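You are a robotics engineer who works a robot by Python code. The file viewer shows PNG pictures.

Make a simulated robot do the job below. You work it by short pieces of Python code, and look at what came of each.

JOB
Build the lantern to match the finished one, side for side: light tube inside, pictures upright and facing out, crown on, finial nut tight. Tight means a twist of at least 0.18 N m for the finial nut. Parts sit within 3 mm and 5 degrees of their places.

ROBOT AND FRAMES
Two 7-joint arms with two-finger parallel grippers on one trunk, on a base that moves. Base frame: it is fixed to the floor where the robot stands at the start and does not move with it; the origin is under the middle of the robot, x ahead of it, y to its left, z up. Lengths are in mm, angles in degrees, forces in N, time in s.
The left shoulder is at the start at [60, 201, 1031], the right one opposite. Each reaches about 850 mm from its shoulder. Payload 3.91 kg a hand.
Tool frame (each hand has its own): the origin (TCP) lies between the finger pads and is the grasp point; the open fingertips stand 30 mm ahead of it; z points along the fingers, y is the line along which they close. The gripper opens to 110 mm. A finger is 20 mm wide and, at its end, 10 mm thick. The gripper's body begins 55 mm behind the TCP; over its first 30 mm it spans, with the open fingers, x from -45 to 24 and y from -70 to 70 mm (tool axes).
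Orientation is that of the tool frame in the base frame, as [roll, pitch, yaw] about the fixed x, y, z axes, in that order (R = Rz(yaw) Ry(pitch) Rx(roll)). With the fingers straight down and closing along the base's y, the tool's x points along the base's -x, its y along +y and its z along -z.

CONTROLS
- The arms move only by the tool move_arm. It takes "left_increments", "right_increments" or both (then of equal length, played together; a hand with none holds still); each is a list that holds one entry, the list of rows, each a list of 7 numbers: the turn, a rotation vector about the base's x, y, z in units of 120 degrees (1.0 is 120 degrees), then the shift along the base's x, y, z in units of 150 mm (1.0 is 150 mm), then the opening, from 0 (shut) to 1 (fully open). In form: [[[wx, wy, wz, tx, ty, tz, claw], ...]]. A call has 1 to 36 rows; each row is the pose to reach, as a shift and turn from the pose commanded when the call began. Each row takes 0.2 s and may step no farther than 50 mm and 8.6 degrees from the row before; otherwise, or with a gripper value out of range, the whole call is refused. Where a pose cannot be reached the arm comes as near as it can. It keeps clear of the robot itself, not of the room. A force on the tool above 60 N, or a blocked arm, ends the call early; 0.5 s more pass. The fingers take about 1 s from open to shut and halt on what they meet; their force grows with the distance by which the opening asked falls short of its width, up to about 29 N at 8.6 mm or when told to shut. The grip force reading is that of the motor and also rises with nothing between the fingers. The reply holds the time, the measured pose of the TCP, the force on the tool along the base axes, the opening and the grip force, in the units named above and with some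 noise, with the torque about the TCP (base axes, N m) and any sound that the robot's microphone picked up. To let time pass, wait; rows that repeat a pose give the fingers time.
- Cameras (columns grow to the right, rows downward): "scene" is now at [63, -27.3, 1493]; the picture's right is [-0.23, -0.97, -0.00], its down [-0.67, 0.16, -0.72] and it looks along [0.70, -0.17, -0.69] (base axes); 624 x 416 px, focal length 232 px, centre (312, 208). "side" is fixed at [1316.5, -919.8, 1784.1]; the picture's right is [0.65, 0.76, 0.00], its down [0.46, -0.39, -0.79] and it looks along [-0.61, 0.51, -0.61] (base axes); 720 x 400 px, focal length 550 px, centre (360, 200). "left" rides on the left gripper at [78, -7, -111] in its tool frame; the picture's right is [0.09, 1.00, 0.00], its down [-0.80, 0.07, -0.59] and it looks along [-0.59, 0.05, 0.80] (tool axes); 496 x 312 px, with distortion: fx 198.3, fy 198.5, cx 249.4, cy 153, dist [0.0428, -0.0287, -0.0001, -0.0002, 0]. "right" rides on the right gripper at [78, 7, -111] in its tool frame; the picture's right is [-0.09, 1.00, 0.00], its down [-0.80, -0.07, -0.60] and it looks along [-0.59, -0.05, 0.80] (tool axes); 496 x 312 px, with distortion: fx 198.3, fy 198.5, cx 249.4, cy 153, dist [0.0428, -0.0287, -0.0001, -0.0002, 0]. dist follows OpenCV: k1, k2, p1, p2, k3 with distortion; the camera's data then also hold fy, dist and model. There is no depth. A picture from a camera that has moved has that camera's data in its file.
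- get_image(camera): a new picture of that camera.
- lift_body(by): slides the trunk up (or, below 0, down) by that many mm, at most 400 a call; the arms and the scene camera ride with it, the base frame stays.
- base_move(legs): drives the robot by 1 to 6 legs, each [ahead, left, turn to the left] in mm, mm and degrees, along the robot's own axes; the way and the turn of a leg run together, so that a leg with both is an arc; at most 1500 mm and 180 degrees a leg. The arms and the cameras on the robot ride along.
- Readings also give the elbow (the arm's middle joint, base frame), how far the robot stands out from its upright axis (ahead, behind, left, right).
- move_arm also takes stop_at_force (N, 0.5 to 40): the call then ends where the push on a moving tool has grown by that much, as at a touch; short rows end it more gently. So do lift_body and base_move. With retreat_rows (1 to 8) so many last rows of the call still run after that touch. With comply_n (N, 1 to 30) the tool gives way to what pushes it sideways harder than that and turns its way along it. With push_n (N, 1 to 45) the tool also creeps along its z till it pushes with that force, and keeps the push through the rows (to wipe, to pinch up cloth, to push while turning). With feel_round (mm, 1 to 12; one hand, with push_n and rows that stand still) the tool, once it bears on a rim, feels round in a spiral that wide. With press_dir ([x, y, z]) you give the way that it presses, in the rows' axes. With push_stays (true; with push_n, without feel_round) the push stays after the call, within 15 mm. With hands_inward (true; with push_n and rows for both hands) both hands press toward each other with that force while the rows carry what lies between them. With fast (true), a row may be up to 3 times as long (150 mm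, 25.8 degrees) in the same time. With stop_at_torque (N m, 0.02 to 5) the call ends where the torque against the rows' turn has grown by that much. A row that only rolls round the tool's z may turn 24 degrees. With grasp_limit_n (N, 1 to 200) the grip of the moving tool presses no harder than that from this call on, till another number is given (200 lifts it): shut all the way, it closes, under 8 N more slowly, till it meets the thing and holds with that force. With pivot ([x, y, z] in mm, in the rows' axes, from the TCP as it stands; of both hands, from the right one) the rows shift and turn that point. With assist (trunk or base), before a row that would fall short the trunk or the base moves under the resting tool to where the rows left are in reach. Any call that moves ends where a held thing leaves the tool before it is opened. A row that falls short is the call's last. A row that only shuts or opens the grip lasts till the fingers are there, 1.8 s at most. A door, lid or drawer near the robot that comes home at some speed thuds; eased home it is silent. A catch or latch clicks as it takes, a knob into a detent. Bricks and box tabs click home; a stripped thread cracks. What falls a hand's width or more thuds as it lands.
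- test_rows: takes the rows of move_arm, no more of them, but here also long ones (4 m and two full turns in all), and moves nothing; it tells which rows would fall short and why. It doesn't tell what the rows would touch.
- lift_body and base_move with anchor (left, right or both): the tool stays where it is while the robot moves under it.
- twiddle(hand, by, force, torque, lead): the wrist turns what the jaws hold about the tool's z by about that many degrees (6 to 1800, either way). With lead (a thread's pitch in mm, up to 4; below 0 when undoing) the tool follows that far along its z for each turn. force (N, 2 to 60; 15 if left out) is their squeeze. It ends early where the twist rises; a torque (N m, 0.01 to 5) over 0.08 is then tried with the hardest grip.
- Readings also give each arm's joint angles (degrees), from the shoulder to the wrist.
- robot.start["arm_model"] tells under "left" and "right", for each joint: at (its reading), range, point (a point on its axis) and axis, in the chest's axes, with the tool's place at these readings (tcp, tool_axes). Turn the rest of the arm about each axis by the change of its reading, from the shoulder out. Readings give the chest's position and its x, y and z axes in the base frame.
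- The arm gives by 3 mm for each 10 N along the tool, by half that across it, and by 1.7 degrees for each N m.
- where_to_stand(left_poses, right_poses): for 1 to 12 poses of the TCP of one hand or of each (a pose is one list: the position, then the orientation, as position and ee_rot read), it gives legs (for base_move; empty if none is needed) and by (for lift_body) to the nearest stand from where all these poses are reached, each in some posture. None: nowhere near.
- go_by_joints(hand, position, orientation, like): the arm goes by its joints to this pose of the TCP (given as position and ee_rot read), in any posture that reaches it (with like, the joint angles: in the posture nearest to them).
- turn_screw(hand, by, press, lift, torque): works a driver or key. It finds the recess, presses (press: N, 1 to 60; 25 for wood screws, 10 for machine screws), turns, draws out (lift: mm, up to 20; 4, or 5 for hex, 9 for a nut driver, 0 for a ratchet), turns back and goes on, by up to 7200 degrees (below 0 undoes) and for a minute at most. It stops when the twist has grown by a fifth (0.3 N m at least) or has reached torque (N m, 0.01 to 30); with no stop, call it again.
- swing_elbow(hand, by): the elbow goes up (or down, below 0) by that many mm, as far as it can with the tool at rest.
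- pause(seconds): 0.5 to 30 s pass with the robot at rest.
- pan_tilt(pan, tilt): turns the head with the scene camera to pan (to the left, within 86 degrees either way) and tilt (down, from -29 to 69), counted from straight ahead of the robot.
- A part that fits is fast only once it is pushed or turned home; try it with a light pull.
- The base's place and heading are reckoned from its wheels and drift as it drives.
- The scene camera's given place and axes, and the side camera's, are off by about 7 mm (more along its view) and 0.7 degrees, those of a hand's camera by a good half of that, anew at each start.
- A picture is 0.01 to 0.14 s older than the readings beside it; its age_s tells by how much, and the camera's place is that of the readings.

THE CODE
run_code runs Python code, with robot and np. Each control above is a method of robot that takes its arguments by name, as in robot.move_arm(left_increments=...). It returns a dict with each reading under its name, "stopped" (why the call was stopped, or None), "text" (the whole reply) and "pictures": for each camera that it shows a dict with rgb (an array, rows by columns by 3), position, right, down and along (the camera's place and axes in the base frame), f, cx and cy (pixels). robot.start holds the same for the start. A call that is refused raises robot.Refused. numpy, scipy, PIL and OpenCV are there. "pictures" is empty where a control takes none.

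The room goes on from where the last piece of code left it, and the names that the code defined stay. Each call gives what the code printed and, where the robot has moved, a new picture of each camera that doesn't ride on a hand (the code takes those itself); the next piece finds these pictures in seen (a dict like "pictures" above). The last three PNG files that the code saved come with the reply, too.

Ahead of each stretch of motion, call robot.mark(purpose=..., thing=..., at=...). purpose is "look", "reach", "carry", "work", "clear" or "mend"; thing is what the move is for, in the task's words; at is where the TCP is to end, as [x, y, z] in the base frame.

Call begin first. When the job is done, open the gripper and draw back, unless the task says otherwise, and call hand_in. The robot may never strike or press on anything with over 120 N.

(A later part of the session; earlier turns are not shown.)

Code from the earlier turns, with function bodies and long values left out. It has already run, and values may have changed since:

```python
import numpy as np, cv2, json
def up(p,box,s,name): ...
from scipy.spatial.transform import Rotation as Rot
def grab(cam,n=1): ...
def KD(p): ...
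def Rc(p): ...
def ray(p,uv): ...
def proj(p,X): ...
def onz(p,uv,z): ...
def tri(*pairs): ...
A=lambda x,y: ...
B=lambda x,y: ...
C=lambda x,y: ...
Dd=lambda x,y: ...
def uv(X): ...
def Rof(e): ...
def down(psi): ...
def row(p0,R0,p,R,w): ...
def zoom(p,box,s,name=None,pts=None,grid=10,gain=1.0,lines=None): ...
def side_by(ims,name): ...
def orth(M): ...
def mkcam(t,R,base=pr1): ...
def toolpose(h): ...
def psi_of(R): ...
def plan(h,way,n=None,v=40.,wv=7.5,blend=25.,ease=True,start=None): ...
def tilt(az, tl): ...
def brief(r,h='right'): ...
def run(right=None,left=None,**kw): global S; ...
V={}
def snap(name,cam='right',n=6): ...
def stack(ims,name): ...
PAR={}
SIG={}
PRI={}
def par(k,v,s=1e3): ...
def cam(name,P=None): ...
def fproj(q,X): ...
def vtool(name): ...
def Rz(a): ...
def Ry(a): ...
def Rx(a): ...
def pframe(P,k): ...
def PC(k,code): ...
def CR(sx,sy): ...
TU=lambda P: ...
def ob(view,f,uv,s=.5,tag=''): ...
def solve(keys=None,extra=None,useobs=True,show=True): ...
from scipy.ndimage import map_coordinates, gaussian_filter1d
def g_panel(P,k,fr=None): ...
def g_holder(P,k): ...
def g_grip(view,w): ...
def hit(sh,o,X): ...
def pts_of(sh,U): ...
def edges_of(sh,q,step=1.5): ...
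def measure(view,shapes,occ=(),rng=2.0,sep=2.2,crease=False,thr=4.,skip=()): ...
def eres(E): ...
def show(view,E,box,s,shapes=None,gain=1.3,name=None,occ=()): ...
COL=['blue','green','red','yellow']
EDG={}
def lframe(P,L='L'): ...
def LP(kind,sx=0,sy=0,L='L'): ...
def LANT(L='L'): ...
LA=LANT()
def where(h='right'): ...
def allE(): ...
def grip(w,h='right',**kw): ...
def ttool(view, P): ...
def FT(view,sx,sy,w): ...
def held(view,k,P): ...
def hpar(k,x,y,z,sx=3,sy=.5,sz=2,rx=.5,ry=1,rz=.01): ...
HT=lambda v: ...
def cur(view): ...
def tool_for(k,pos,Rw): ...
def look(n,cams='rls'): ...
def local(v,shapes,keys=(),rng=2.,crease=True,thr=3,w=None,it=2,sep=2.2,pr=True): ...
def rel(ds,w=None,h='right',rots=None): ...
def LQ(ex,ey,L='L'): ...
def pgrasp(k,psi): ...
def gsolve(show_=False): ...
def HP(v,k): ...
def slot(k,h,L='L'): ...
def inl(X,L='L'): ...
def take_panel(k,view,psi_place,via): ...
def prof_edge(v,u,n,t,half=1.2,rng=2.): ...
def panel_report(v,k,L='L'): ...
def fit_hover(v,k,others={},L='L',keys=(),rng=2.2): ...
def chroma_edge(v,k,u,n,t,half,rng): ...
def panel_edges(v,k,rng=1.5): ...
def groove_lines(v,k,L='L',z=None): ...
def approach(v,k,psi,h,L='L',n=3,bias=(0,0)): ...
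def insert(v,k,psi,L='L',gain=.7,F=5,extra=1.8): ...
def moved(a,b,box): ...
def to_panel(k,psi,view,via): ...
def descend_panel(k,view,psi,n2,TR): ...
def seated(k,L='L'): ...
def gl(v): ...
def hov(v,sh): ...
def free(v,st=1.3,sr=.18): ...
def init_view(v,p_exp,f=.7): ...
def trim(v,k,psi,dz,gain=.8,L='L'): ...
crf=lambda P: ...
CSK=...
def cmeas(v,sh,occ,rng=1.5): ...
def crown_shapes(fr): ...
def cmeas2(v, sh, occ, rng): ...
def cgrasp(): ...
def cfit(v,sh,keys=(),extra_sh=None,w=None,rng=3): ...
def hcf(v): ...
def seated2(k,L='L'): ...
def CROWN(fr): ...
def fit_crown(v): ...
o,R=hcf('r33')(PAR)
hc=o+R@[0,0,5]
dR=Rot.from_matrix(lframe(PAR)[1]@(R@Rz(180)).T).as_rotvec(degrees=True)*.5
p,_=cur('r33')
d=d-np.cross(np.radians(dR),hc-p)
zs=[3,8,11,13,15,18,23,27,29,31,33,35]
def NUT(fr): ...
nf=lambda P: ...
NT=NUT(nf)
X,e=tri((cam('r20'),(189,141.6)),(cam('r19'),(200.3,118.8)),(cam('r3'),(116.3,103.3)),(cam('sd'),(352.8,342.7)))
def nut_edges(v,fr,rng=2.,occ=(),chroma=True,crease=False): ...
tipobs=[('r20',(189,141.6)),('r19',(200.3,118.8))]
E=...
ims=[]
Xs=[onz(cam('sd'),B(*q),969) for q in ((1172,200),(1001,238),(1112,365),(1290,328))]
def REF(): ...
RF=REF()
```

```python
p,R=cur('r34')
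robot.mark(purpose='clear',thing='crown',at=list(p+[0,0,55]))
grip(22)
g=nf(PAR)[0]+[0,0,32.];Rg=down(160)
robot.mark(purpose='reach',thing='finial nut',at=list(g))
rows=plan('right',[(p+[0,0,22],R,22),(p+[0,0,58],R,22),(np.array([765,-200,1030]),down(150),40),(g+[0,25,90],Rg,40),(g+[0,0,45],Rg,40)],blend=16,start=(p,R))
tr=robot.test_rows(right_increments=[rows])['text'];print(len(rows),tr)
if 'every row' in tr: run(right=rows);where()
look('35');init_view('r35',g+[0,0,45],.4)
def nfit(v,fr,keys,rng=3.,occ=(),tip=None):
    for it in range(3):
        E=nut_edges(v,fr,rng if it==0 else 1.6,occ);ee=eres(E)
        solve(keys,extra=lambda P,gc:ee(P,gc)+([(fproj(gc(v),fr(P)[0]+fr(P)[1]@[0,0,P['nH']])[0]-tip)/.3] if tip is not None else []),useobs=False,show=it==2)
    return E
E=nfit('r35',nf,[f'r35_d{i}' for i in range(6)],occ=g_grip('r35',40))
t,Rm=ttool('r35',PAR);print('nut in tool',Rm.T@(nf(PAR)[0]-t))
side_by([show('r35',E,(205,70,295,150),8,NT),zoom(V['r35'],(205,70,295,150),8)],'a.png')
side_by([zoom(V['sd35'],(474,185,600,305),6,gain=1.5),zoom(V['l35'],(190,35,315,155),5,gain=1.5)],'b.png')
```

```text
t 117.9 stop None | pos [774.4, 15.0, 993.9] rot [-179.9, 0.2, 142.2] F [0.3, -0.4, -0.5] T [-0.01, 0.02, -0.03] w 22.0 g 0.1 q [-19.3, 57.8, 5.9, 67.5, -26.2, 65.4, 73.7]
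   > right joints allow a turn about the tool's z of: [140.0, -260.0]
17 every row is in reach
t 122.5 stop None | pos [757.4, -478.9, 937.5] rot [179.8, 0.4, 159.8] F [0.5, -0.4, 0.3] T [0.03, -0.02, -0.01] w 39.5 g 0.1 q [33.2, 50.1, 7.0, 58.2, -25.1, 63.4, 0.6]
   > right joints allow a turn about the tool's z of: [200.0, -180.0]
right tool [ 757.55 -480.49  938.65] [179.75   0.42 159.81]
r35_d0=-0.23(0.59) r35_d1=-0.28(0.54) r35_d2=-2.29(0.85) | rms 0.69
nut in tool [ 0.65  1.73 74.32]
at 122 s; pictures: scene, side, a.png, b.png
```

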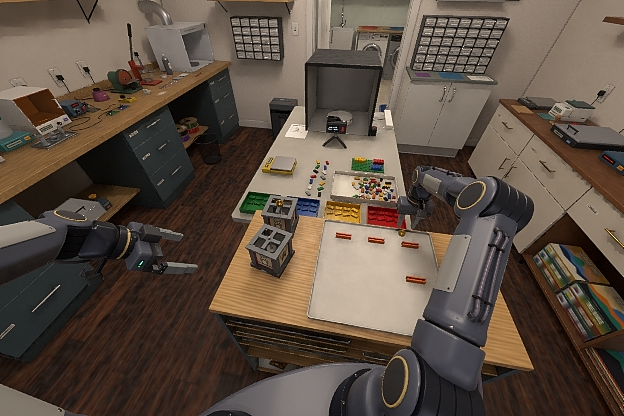

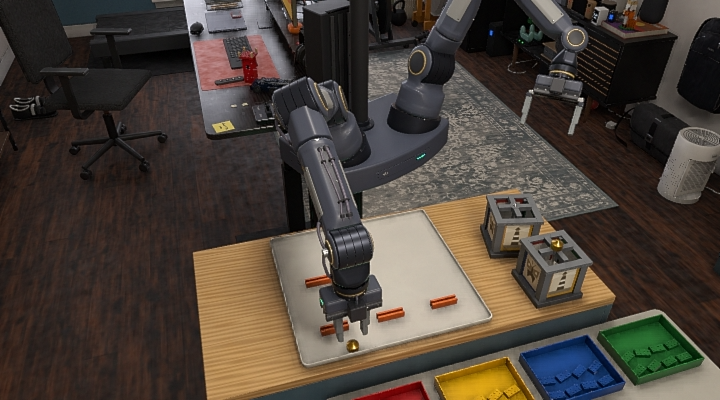

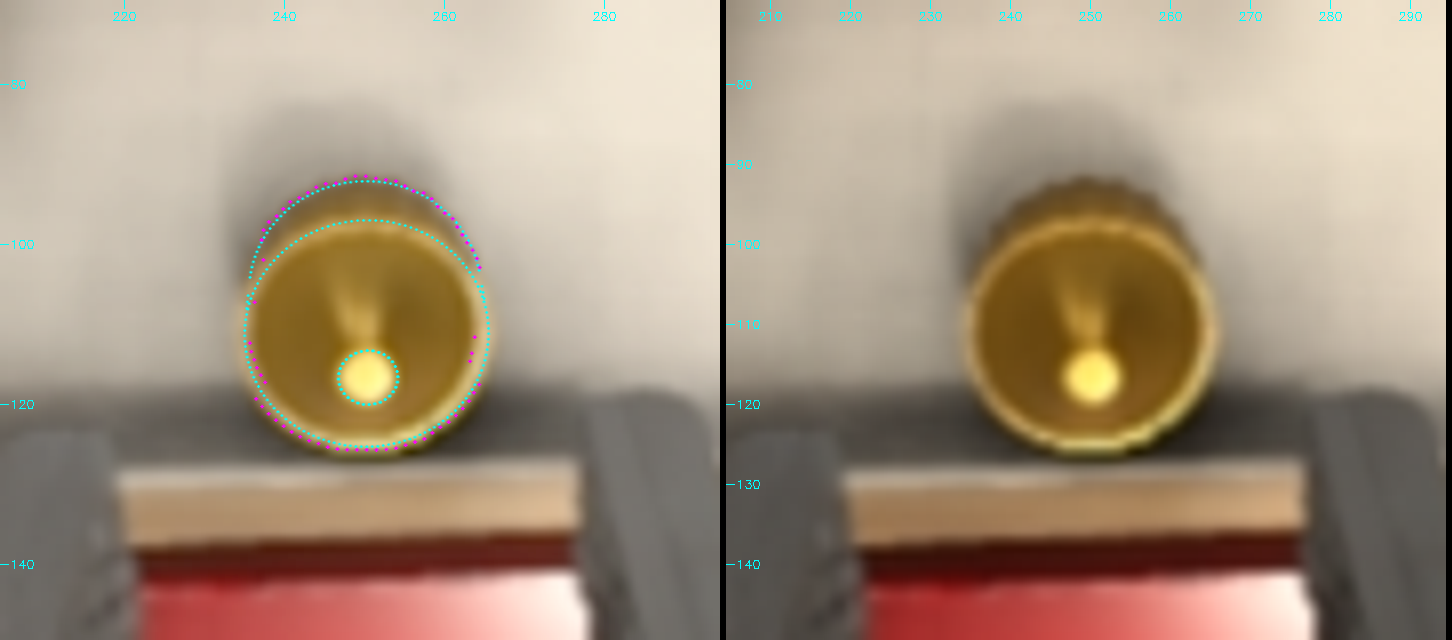

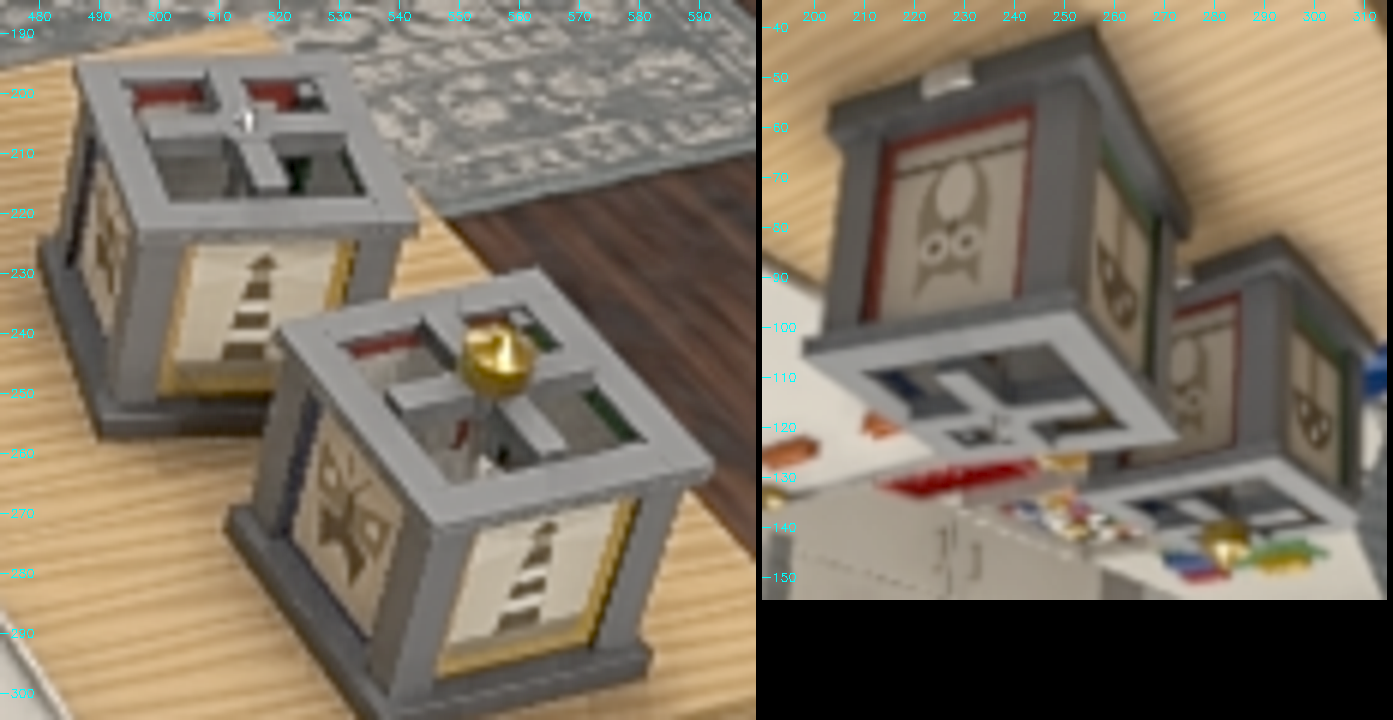

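```python
SIG['r35_d2']=.6;PRI['r35_d2']=-.5
E=nfit('r35',nf,[f'r35_d{i}' for i in range(6)]+['nr','nH','nh'],occ=g_grip('r35',40),tip=np.array([250.1,116.5]))
t,Rm=ttool('r35',PAR);print('nut in tool',Rm.T@(nf(PAR)[0]-t))
Rg=down(160);g=nf(PAR)[0]+[0,0,32.3]-Rg.apply([0,-.3,0])
robot.mark(purpose='reach',thing='finial nut',at=list(g))
run(right=plan('right',[(g+[0,0,25],Rg,38),(g,Rg,36)],v=14,blend=5,start=cur('r35')));where()
look('36','rs');init_view('r36',g,.5);SIG['r36_d2']=.7;PRI['r36_d2']=PAR['r36_d2']
E=nfit('r36',nf,[f'r36_d{i}' for i in range(6)],occ=g_grip('r36',36))
t,Rm=ttool('r36',PAR);print('nut in tool',Rm.T@(nf(PAR)[0]-t))
side_by([show('r36',E,(205,95,295,175),8,NT),zoom(V['r36'],(205,95,295,175),8)],'a.png')
zoom(V['sd36'],(320,305,385,365),10,'b.png')
```

```text
r35_d0=0.72(0.62) r35_d1=-0.28(0.52) nr=11.55(0.15) nH=23.81(0.77) nh=18.76(0.86) | rms 0.58
nut in tool [ 1.93  1.48 76.33]
t 123.7 stop None | pos [756.8, -475.7, 895.7] rot [180.0, -0.2, 160.0] F [-0.4, -0.6, 0.2] T [0.02, 0.0, -0.03] w 36.7 g 0.1 q [33.7, 54.6, 6.0, 57.9, -25.7, 59.7, 0.9]
   > right joints allow a turn about the tool's z of: [200.0, -180.0]
right tool [ 756.98 -476.93  894.  ] [179.88  -0.21 160.11]
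r36_d0=1.09(0.47) r36_d1=-0.99(0.42) r36_d2=1.80(0.45) | rms 0.73
nut in tool [ 0.32 -0.89 34.06]
at 124 s; pictures: scene, side, a.png, b.png
```

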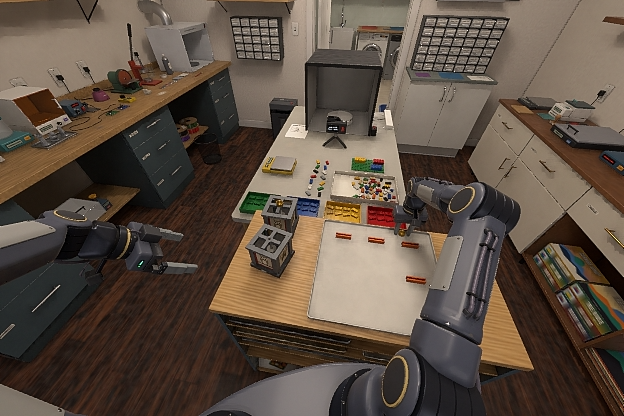

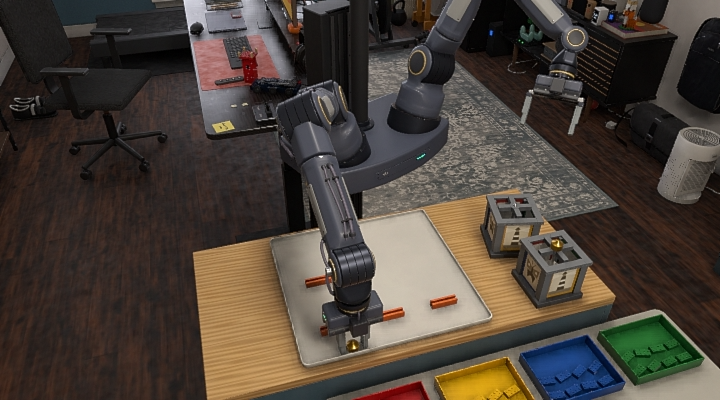

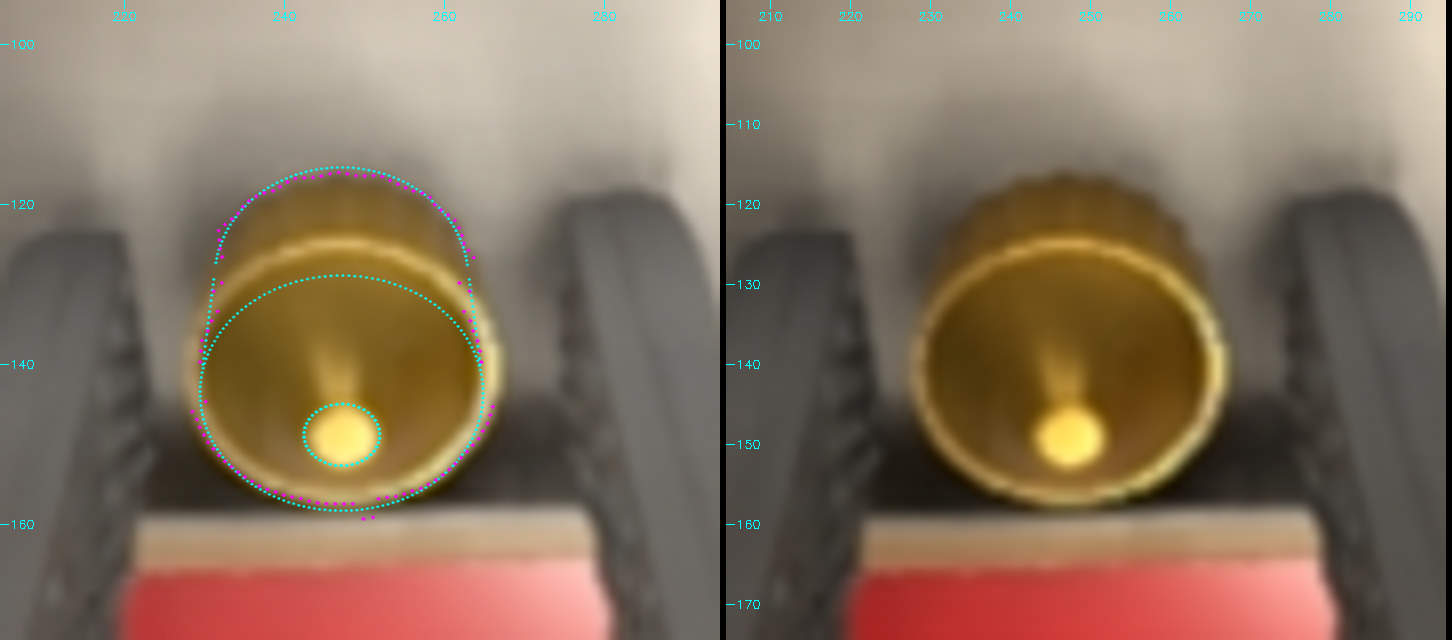

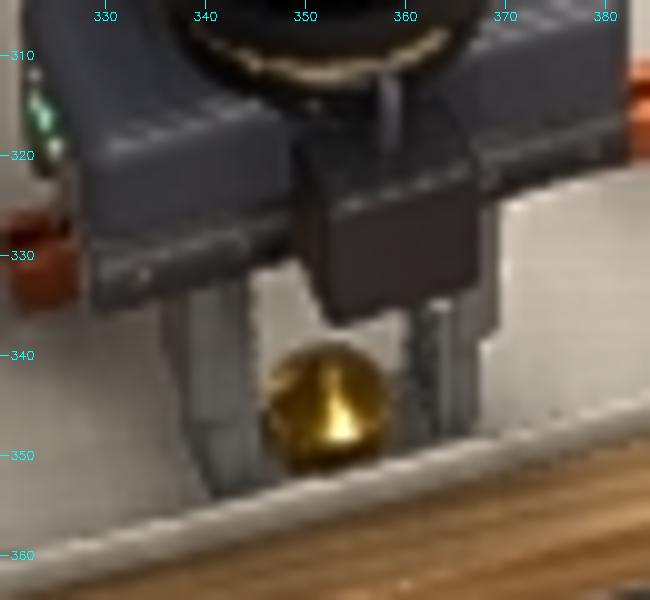

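```python
par('nr',13,.15);par('nh',11.5,2);par('nH',20,2);par('nrr',12.5,.5)
def ring_edges(v,fr,rng=2.5,occ=()):
    f=lambda P:('cyl',*fr(P),P['nrr'],0,P['nh']);sh=f(PAR);q=cam(v);a=np.arange(40)*np.pi/20
    U=np.c_[np.cos(a),np.sin(a),np.ones(40)];X=pts_of(sh,U);ok=np.ones(40,bool)
    for o in occ: ok&=~hit(o,q['position'],X)
    u=fproj(q,X);t=fproj(q,pts_of(sh,U+1e-3*np.c_[-np.sin(a),np.cos(a),0*a]))-u;t/=np.linalg.norm(t,axis=1,keepdims=True);n=np.c_[-t[:,1],t[:,0]]
    img=V[v]['rgb'].astype(float)@[1,1,-1.0];ts=np.arange(-rng-1,rng+1.01,.1);dd=[]
    for j in range(40):
        g=u[j]+ts[:,None]*n[j];pr_=-gaussian_filter1d(map_coordinates(img,[g[:,1],g[:,0]],order=3),6,order=2,mode='nearest')*100
        m=10+np.argmax(pr_[10:-10]);dd.append(ts[m]);ok[j]&=pr_[m]>8 and abs(ts[m])<rng-.1
    dd=np.array(dd);return [dict(view=v,name='ring',f=f,tag='r',U=U[ok],n=n[ok],m=u[ok]+dd[ok,None]*n[ok],c=np.zeros(ok.sum()))]
def nut_all(v,fr,occ,rng): return [e for e in nut_edges(v,fr,rng,occ) if e['tag']=='c0']+ring_edges(v,fr,rng,occ)
tips_={'r35':np.array([250.1,116.5]),'r36':np.array([247.4,149.1])}
for v in tips_:
    for i in range(6): PAR[f'{v}_d{i}']=PRI[f'{v}_d{i}']=0
    SIG[f'{v}_d2']=.9
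ks=[f'{v}_d{i}' for v in tips_ for i in range(6)]+['nr','nh','nH','nrr','n_x','n_y']
tipres=lambda P,gc:[(fproj(gc(v),nf(P)[0]+[0,0,P['nH']])[0]-u)/.2 for v,u in tips_.items()]
solve([f'{v}_d{i}' for v in tips_ for i in range(2)],extra=tipres,useobs=False,show=False)
for it in range(3):
    E=sum([nut_all(v,nf,(),2.5 if it==0 else 1.5) for v in tips_],[]);ee=eres(E)
    solve(ks,extra=lambda P,gc:ee(P,gc)+tipres(P,gc),useobs=False,show=it==2)
for v in tips_:
    t,Rm=ttool(v,PAR);xn=Rm.T@(nf(PAR)[0]-t);print('nut in tool',xn)
side_by([show('r35',E,(205,70,295,150),8,NT),show('r36',E,(205,95,295,175),8,NT)],'a.png')
```

```text
r35_d0=-0.42(0.99) r35_d1=0.45(0.98) r35_d2=-0.16(0.79) r36_d0=0.42(0.99) r36_d1=-0.45(0.98) r36_d2=0.27(0.73) nr=12.96(0.13) nh=12.13(0.43) nH=20.73(0.41) nrr=12.63(0.11) n_x=757.90(1.04) n_y=-478.49(0.99) | rms 0.22
nut in tool [ 0.24  1.38 76.47]
nut in tool [-0.88 -0.98 32.35]
at 124 s; pictures: a.png
```

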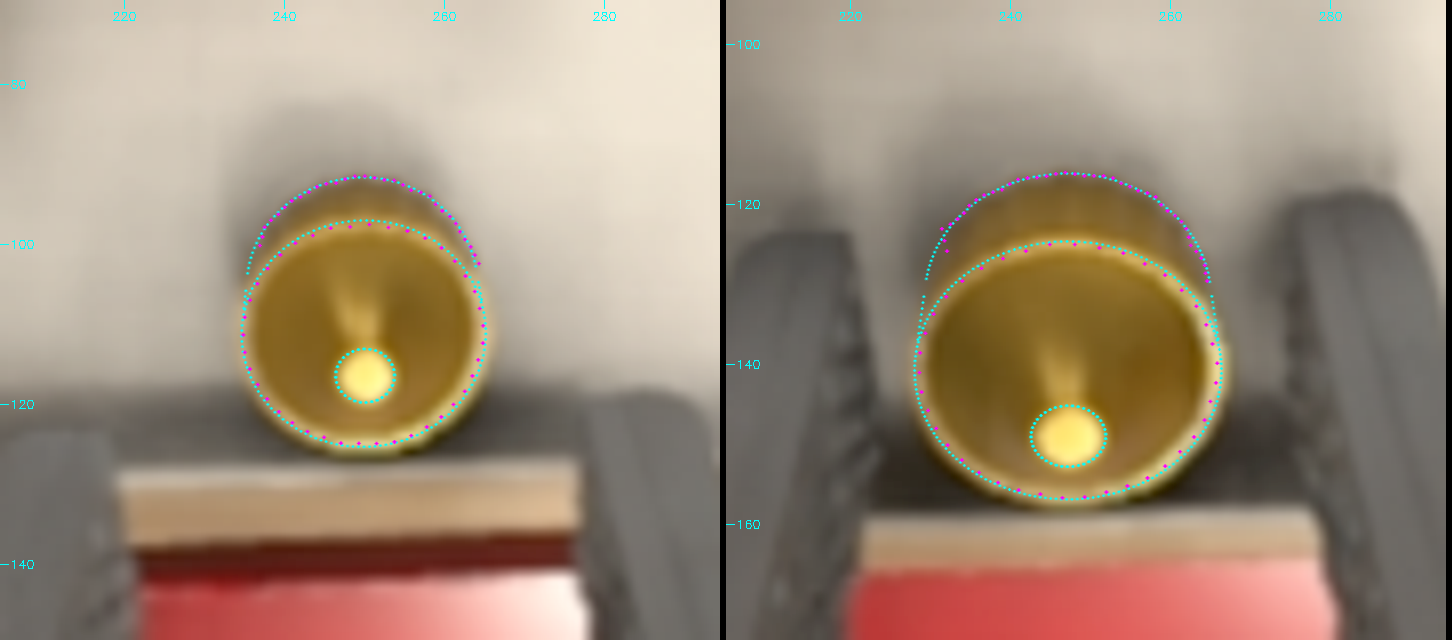

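```python
t,Rm=ttool('r36',PAR);d=Rm@np.array([-.7,-.5,0])
robot.mark(purpose='reach',thing='finial nut',at=list(t+d))
run(right=rel([d],w=36)+rel([d],w=0));where()
hpar('nut',0,-.3,32.3,sx=1.5,sy=.6,sz=.7,rx=.6,ry=1.,rz=.01)
def hnf(v):
    def f(P):
        o,R=held(v,'nut',P);return o,R@Rx(180)
    return f
psiN=360+PAR['L_a'];top=LP('r')(PAR)
p1,R1=tool_for('nut',top+[0,0,8],down(psiN).as_matrix());p=t+d;R=Rot.from_matrix(Rm);print(p1)
robot.mark(purpose='carry',thing='finial nut',at=list(p1-[0,0,10]))
rows=plan('right',[(p+[0,0,35],R,0),(np.array([740,-370,1010]),down(200),0),(np.array([745,-170,1045]),down(268),0),(p1+[0,-10,20],R1,0),(p1,R1,0)],v=36,blend=16,start=(p,R))
tr=robot.test_rows(right_increments=[rows])['text'];print(len(rows),tr)
if 'every row' in tr: run(right=rows);where()
look('37');init_view('r37',p1,.4)
par('C_x',0,.6);par('C_y',0,.6);par('C_z',85.8,2);par('C_a',0,.6)
ccf=lambda P:(lframe(P)[0]+lframe(P)[1]@[P['C_x'],P['C_y'],P['C_z']],lframe(P)[1]@Rz(P['C_a']))
CS=CROWN(ccf)
show('r37',[],(130,0,370,200),6,{**LA,**CS,**NUT(hnf('r37'))},name='a.png');
side_by([zoom(V['sd37'],(484,170,550,230),10,gain=1.3),zoom(V['l37'],(205,95,275,155),10,gain=1.5)],'b.png')
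```

```text
t 124.6 stop None | pos [756.8, -476.1, 895.9] rot [180.0, -0.2, 160.0] F [-0.1, -0.1, 0.9] T [0.03, 0.0, 0.03] w 25.1 g 28.8 q [33.7, 54.6, 6.0, 57.8, -25.6, 59.8, 0.8]
   > right joints allow a turn about the tool's z of: [200.0, -180.0]
right tool [ 756.98 -477.29  894.22] [179.88  -0.27 160.11]
[ 756.15   28.67 1025.17]
25 every row is in reach
t 130.6 stop None | pos [755.2, 30.5, 1026.1] rot [-179.7, 0.3, -37.6] F [-0.5, 0.3, -0.9] T [-0.02, -0.02, 0.01] w 25.1 g 28.8 q [-5.9, 59.6, 37.8, 69.6, -50.3, 77.3, -91.4]
   > right joints allow a turn about the tool's z of: [320.0, -80.0]
right tool [ 755.34   29.03 1025.58] [-179.68    0.25  -37.55]
at 131 s; pictures: scene, side, a.png, b.png
```

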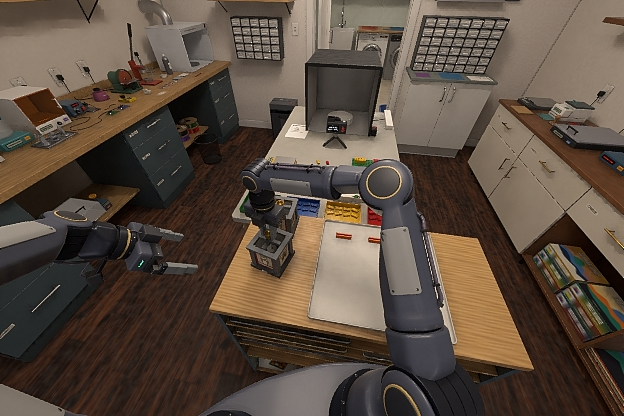

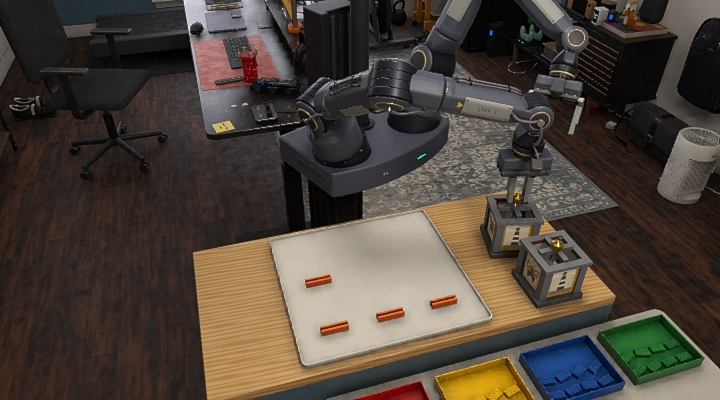

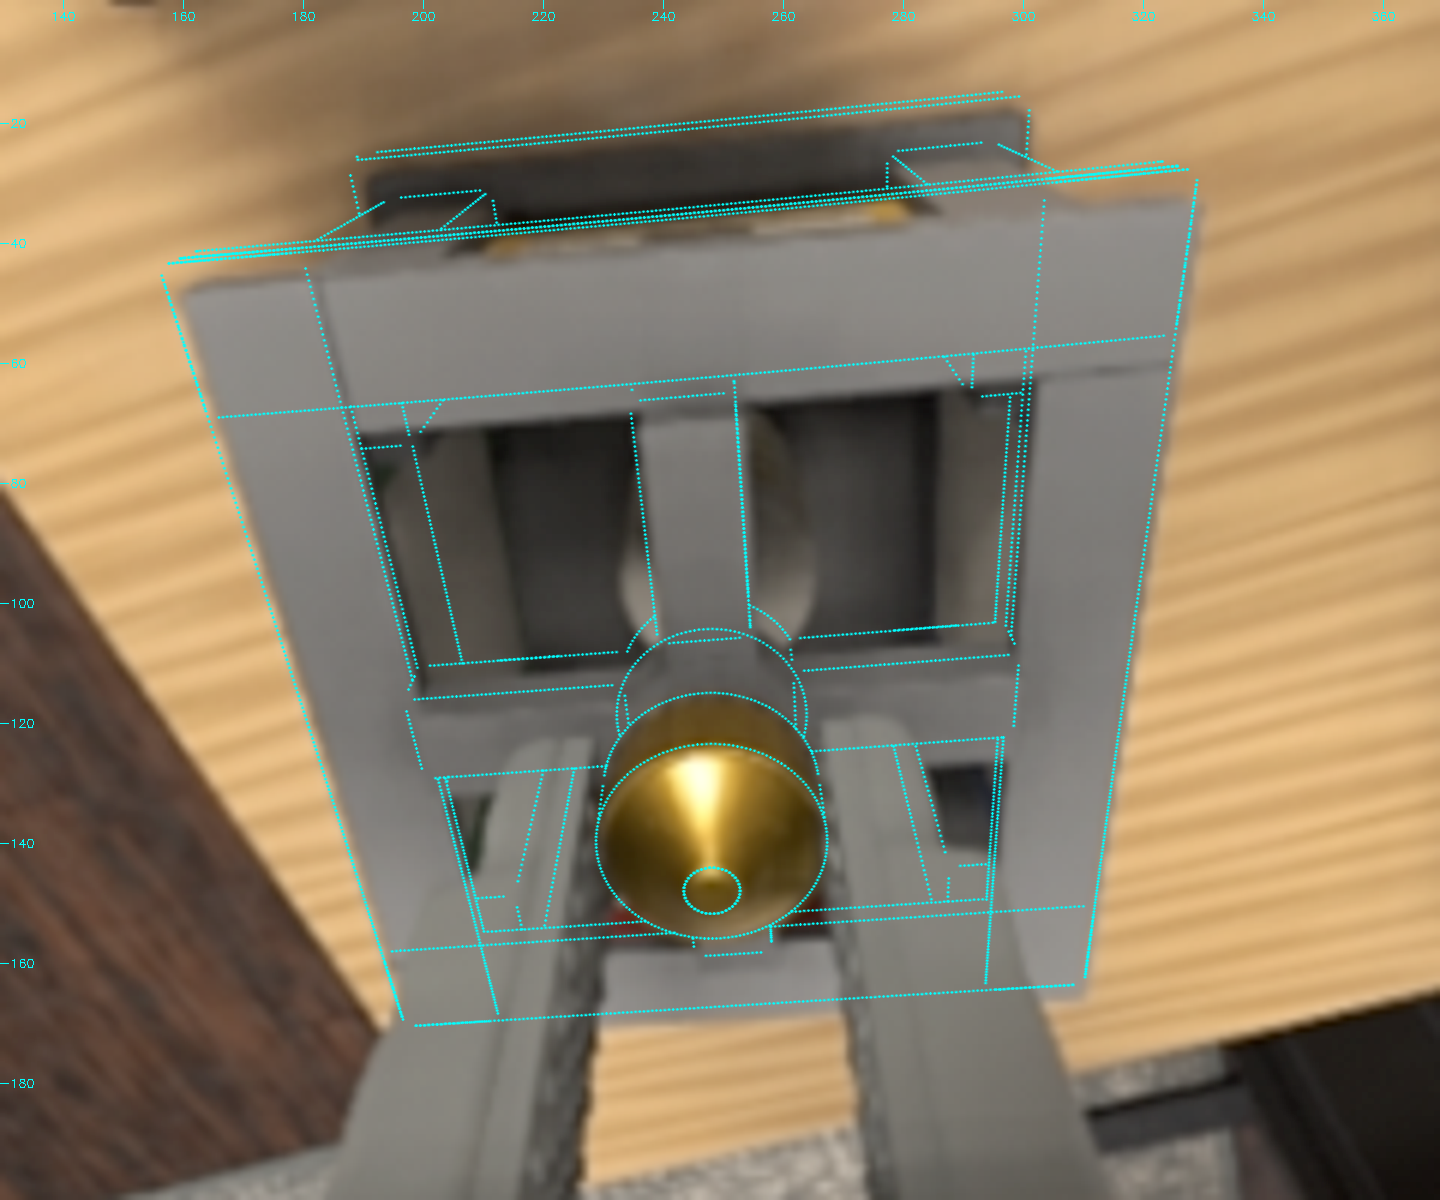

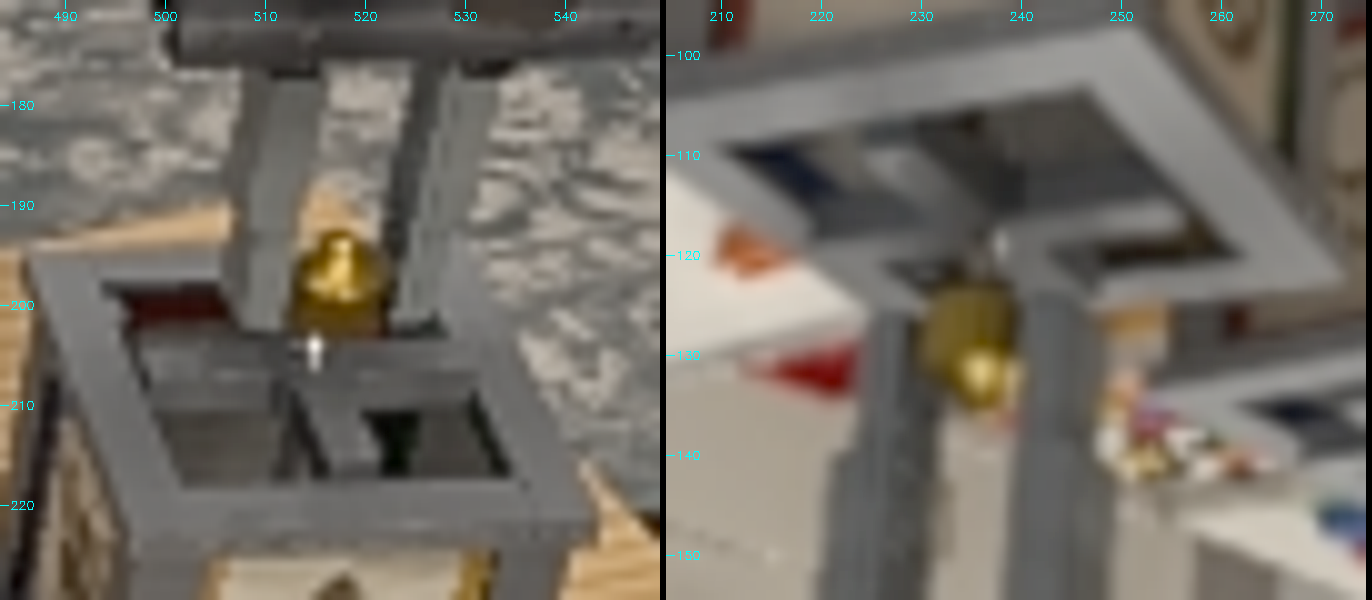

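```python
def CP(x,y):
    def f(P):
        o,R=ccf(P);return o+R@np.array([eval(x,{},P),eval(y,{},P),P['cr_h']])
    return f
pts_=[(CP('cr_s/2','cr_s/2'),(160,47.5)),(CP('cr_s/2','-cr_s/2'),(329.5,32.5)),(CP('ci','ci'),(189.3,71.7)),(CP('ci','-ci'),(302.3,62.5)),(CP('-cr_s/2','-cr_s/2'),(310.5,165.3))]
free('r37',2,.2)
solve([f'r37_d{i}' for i in range(6)],extra=lambda P,gc:[(fproj(gc('r37'),f(P))[0]-u)/.5 for f,u in pts_],useobs=False)
def big_nut(fr): 
    o,R=fr(PAR);return [('cyl',o,R,14.2,-.5,PAR['nh']+3)]
def fit_nutview(v,rng=2.,keys=('C_x','C_y','C_z','C_a'),w=26):
    fr=hnf(v);occ=g_grip(v,w)
    for i in range(3):
        sh={**{k:f for k,f in LA.items()},**{k:f for k,f in CS.items() if k!='chole'}}
        E=measure(v,sh,occ+big_nut(fr),rng=rng if i==0 else 1.4,crease=True,thr=5,sep=1.8,skip=CSK+[(f'post{a}{b}',t) for a in(1,-1) for b in (1,-1) for t in ('x01','x11','y01','y11','y10')])
        En=nut_edges(v,fr,1.5,occ,crease=False)
        solve([f'{v}_d{j}' for j in range(6)]+list(keys)+['nut_hx_','nut_hy_','nut_hry'],extra=eres(E+En),useobs=False,show=i==2)
    EDG[v]=E+En;o,R=fr(PAR);print('nut bottom in frame',inl(o),'axis',lframe(PAR)[1].T@R[:,2]*57.3,'rod top',PAR['rh'])
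fit_nutview('r37')
show('r37',EDG['r37'],(150,10,340,180),7,{**LA,**CS,**NUT(hnf('r37'))},name='a.png');
sh={**LA,**CS,**NUT(hnf('r37'))}
side_by([show('sd37',[],(484,170,550,230),10,sh),zoom(V['r37'],(215,105,280,165),10,gain=1.5)],'b.png')
```

```text
r37_d0=3.04(0.51) r37_d1=-1.10(0.56) r37_d2=1.02(0.47) r37_d4=-0.11(0.17) r37_d5=0.08(0.13) | rms 0.71
r37_d0=1.59(0.40) r37_d1=-0.70(0.42) r37_d2=-1.49(0.61) r37_d3=0.05(0.10) r37_d4=-0.41(0.10) r37_d5=0.09(0.11) C_x=-0.55(0.17) C_y=0.28(0.16) C_z=84.62(0.62) C_a=-0.21(0.15) nut_hx_=-0.35(0.14) nut_hy_=-0.12(0.11) | rms 0.53
nut bottom in frame [  1.05   0.82 116.74] axis [-0.1  -0.62 57.3 ] rod top 110.17961934913663
at 131 s; pictures: a.png, b.png
```

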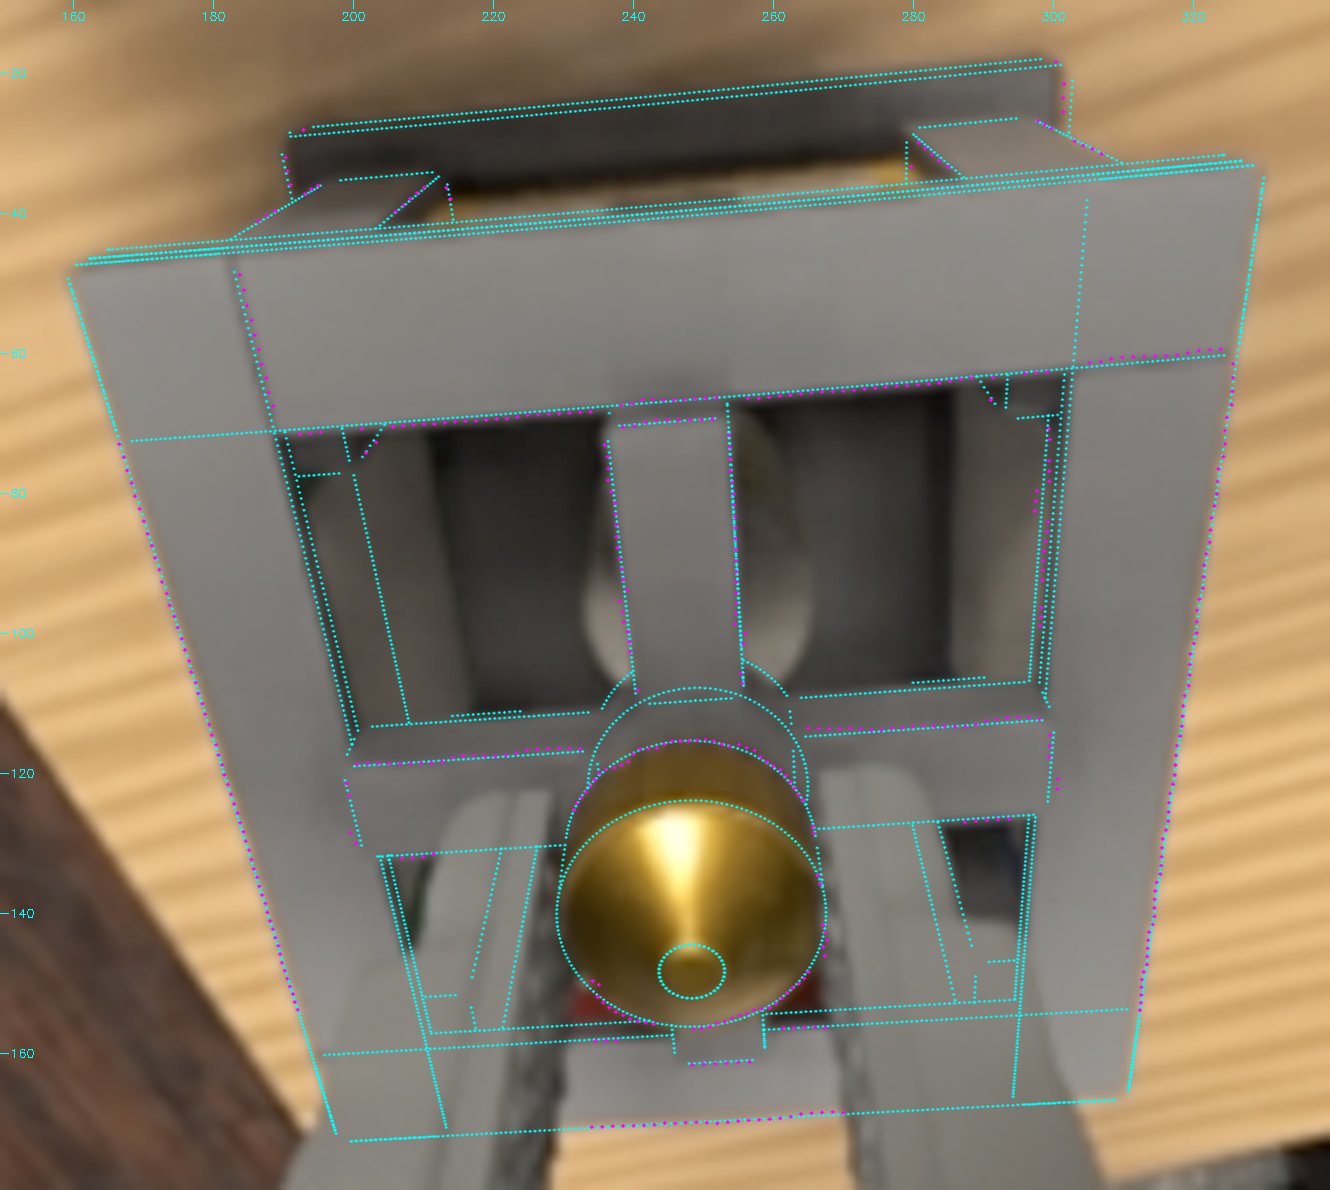

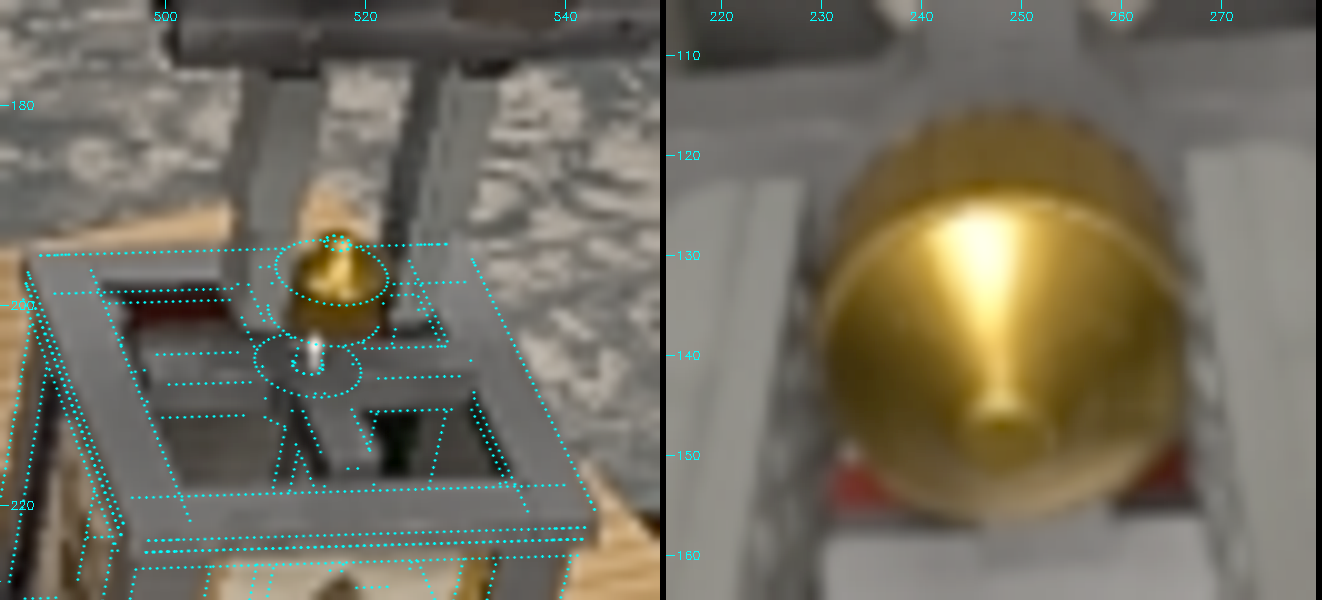

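```python
o,R=hnf('r37')(PAR);d=(LP('f')(PAR)-o)*.8;d[2]=0
dR=np.degrees(np.cross(R[:,2],[0,0,1]))*.5;p,_=cur('r37');d=d-np.cross(np.radians(dR),o-p);print(d,dR)
zs=[1,3,5,6.5,8,9.5,11,12.5,14]
robot.mark(purpose='carry',thing='finial nut',at=[756.3,28.9,1015])
run(right=rel([d+[0,0,-z] for z in zs],rots=[dR]*len(zs)),stop_at_force=3);where()
look('38');free('r38',2,.2)
for i in range(6): PAR[f'r38_d{i}']=PAR[f'r37_d{i}']
fit_nutview('r38',rng=3.5,keys=())
show('r38',EDG['r38'],(150,10,340,180),7,{**LA,**CS,**NUT(hnf('r38'))},name='a.png');
side_by([zoom(V['sd38'],(484,170,550,230),10,gain=1.3),zoom(V['l38'],(205,95,275,155),10,gain=1.5)],'b.png')
```

```text
[-0.94  0.11  0.  ] [-0.21  0.23  0.  ]
t 132.8 stop stopped in row 9 (right hand): the force on the tool changed by as much as was asked; the commanded pose now lies on the row's line, as far along as the tool got | pos [753.6, 31.2, 1014.6] rot [179.8, 0.3, -37.6] F [-0.1, 0.7, -0.4] T [0.01, 0.0, -0.02] w 25.1 g 29.1 q [-5.9, 60.4, 37.1, 70.2, -50.8, 76.3, -90.9]
   > right joints allow a turn about the tool's z of: [320.0, -80.0]
   > stopped in row 9 (right hand): the force on the tool changed by as much as was asked; the commanded pose now lies on the row's line, as far along as the tool got
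right tool [ 755.93   29.78 1015.19] [179.8    0.23 -37.52]
r38_d0=-0.03(0.22) r38_d1=-1.40(0.23) r38_d2=-2.24(0.12) r38_d3=-0.05(0.07) r38_d4=-0.49(0.07) r38_d5=-0.04(0.07) nut_hx_=-0.32(0.14) nut_hy_=-0.14(0.13) | rms 0.59
nut bottom in frame [  0.57   0.04 105.42] axis [-0.   -0.06 57.3 ] rod top 110.17961934913663
at 133 s; pictures: scene, side, a.png, b.png
```

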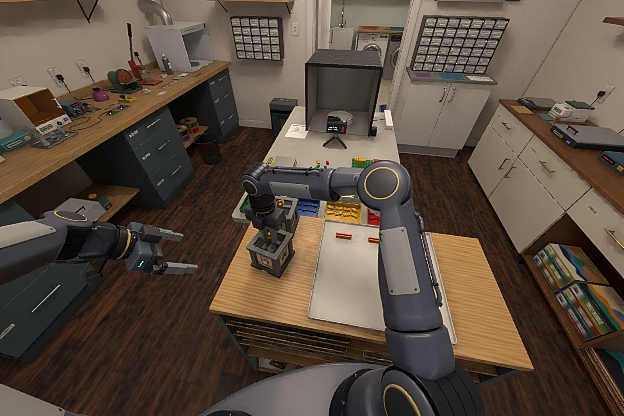

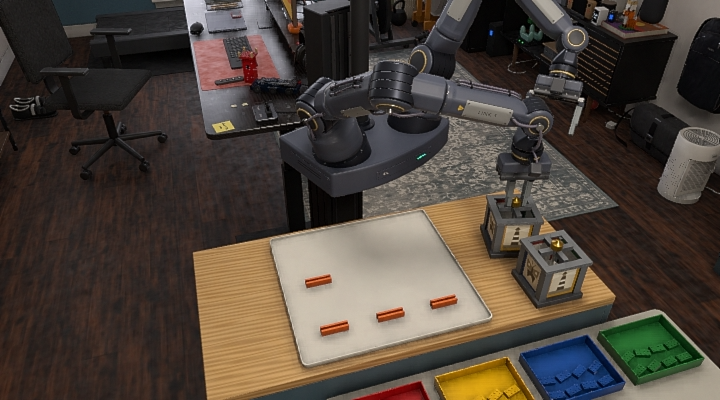

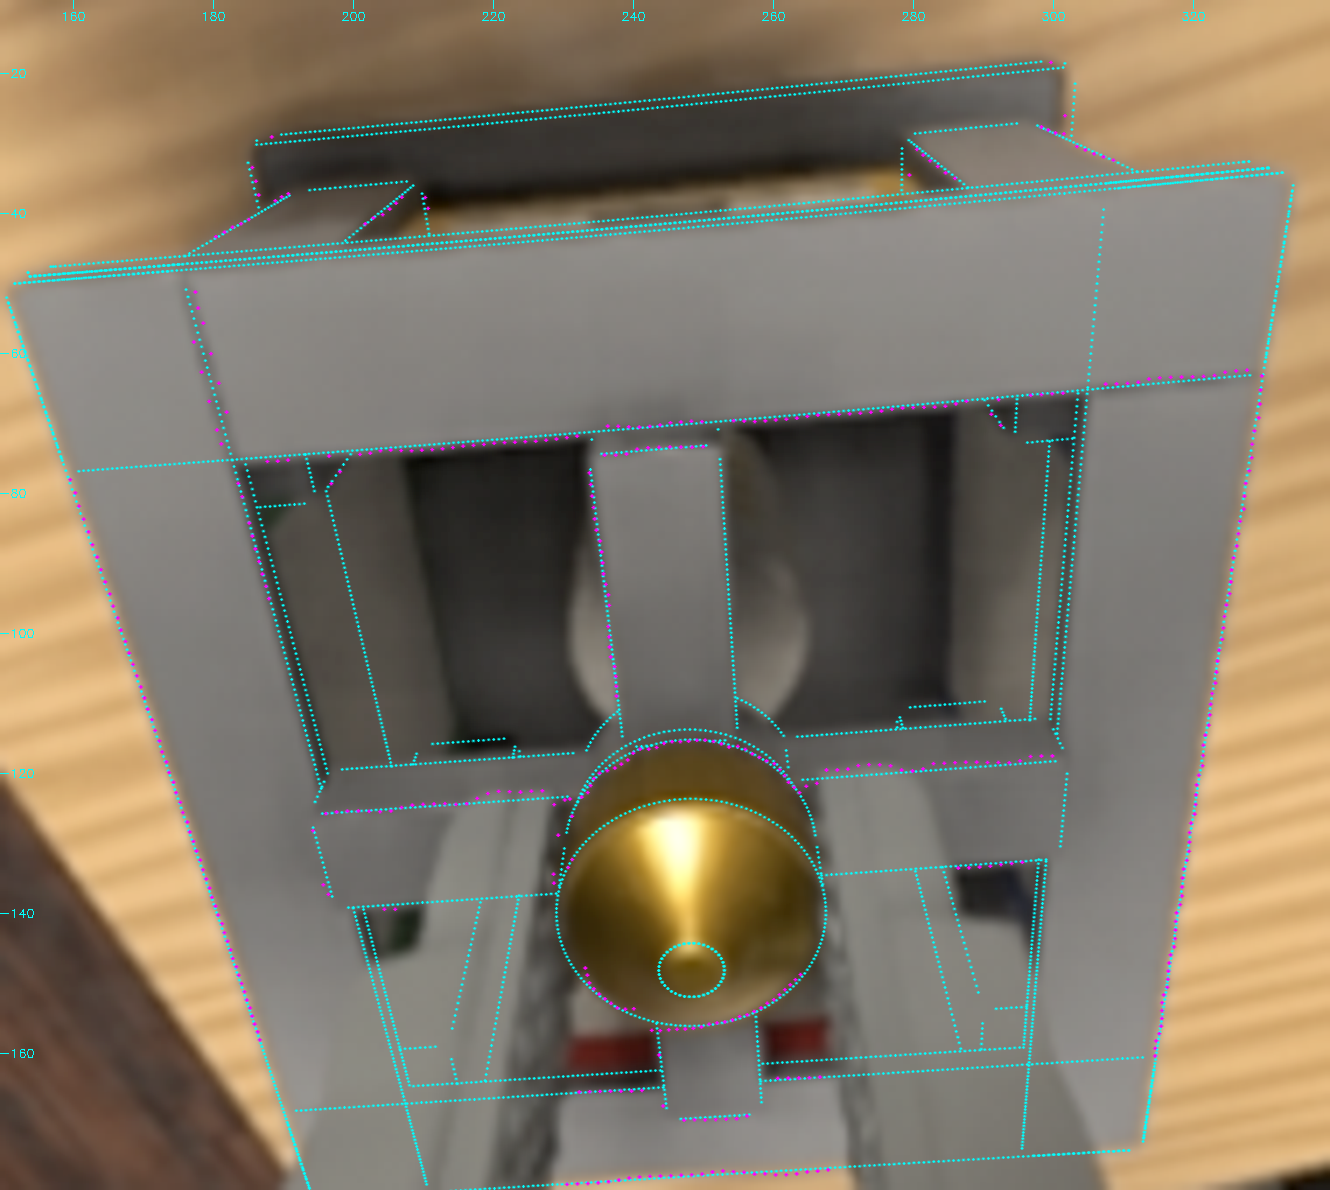

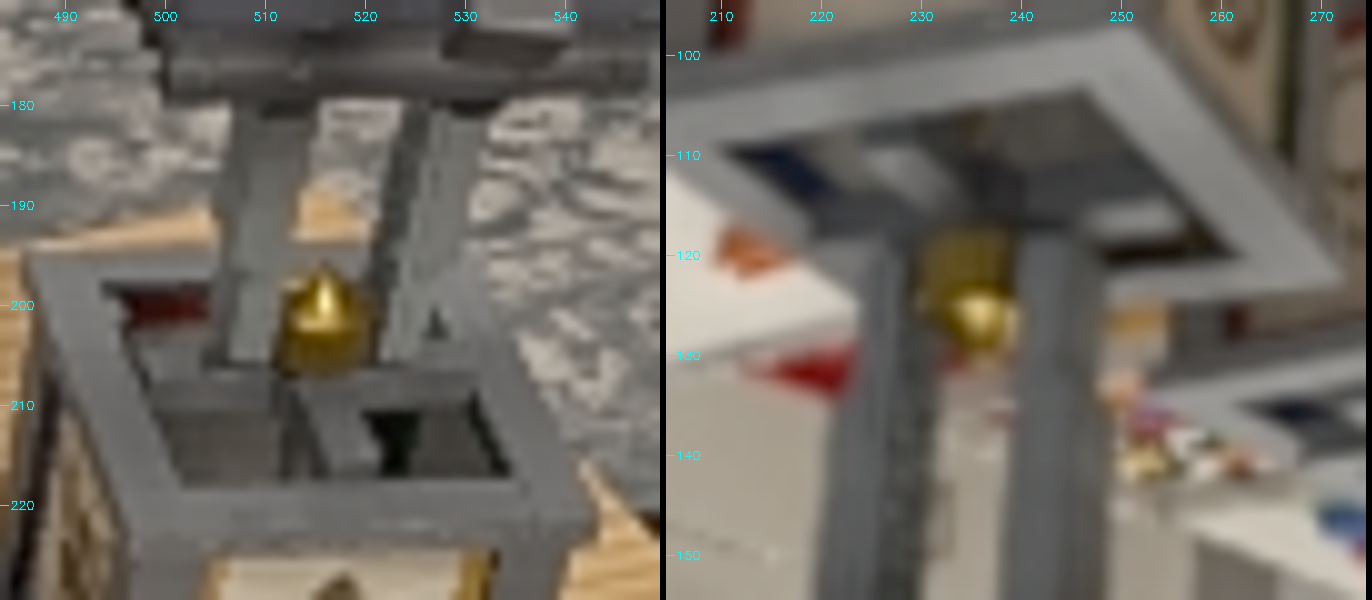

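```python
p,R=toolpose('right');zt=R.apply([0,0,1])
angs=[8,22,40,60,80,100,120,140,160,180,200,220,236,246]
rows=[list(zt*a/120)+[0,0,0,0] for a in angs]
print(robot.test_rows(right_increments=[rows])['text'])
robot.mark(purpose='work',thing='finial nut',at=[756.3,28.9,1009])
run(right=rows,push_n=3,stop_at_torque=.1);where()
look('39');free('r39',2,.2)
show('r39',[],(110,0,390,200),5,{**LA,**CS,**NUT(hnf('r39'))},name='a.png');
side_by([zoom(V['sd39'],(474,170,550,265),8,gain=1.3),zoom(V['l39'],(190,35,290,155),6,gain=1.5)],'b.png')
```

```text
every row is in reach
t 136.1 stop None | pos [754.3, 29.9, 1014.4] rot [-179.8, -0.1, 76.4] F [0.8, -0.8, 3.1] T [0.04, -0.01, 0.02] w 25.0 g 29.4 q [-33.7, 55.7, -15.7, 70.4, -5.8, 63.3, 130.4]
   > right joints allow a turn about the tool's z of: [70.0, -330.0]
right tool [ 756.83   30.04 1014.3 ] [-179.69   -0.1    76.41]
at 136 s; pictures: scene, side, a.png, b.png
```

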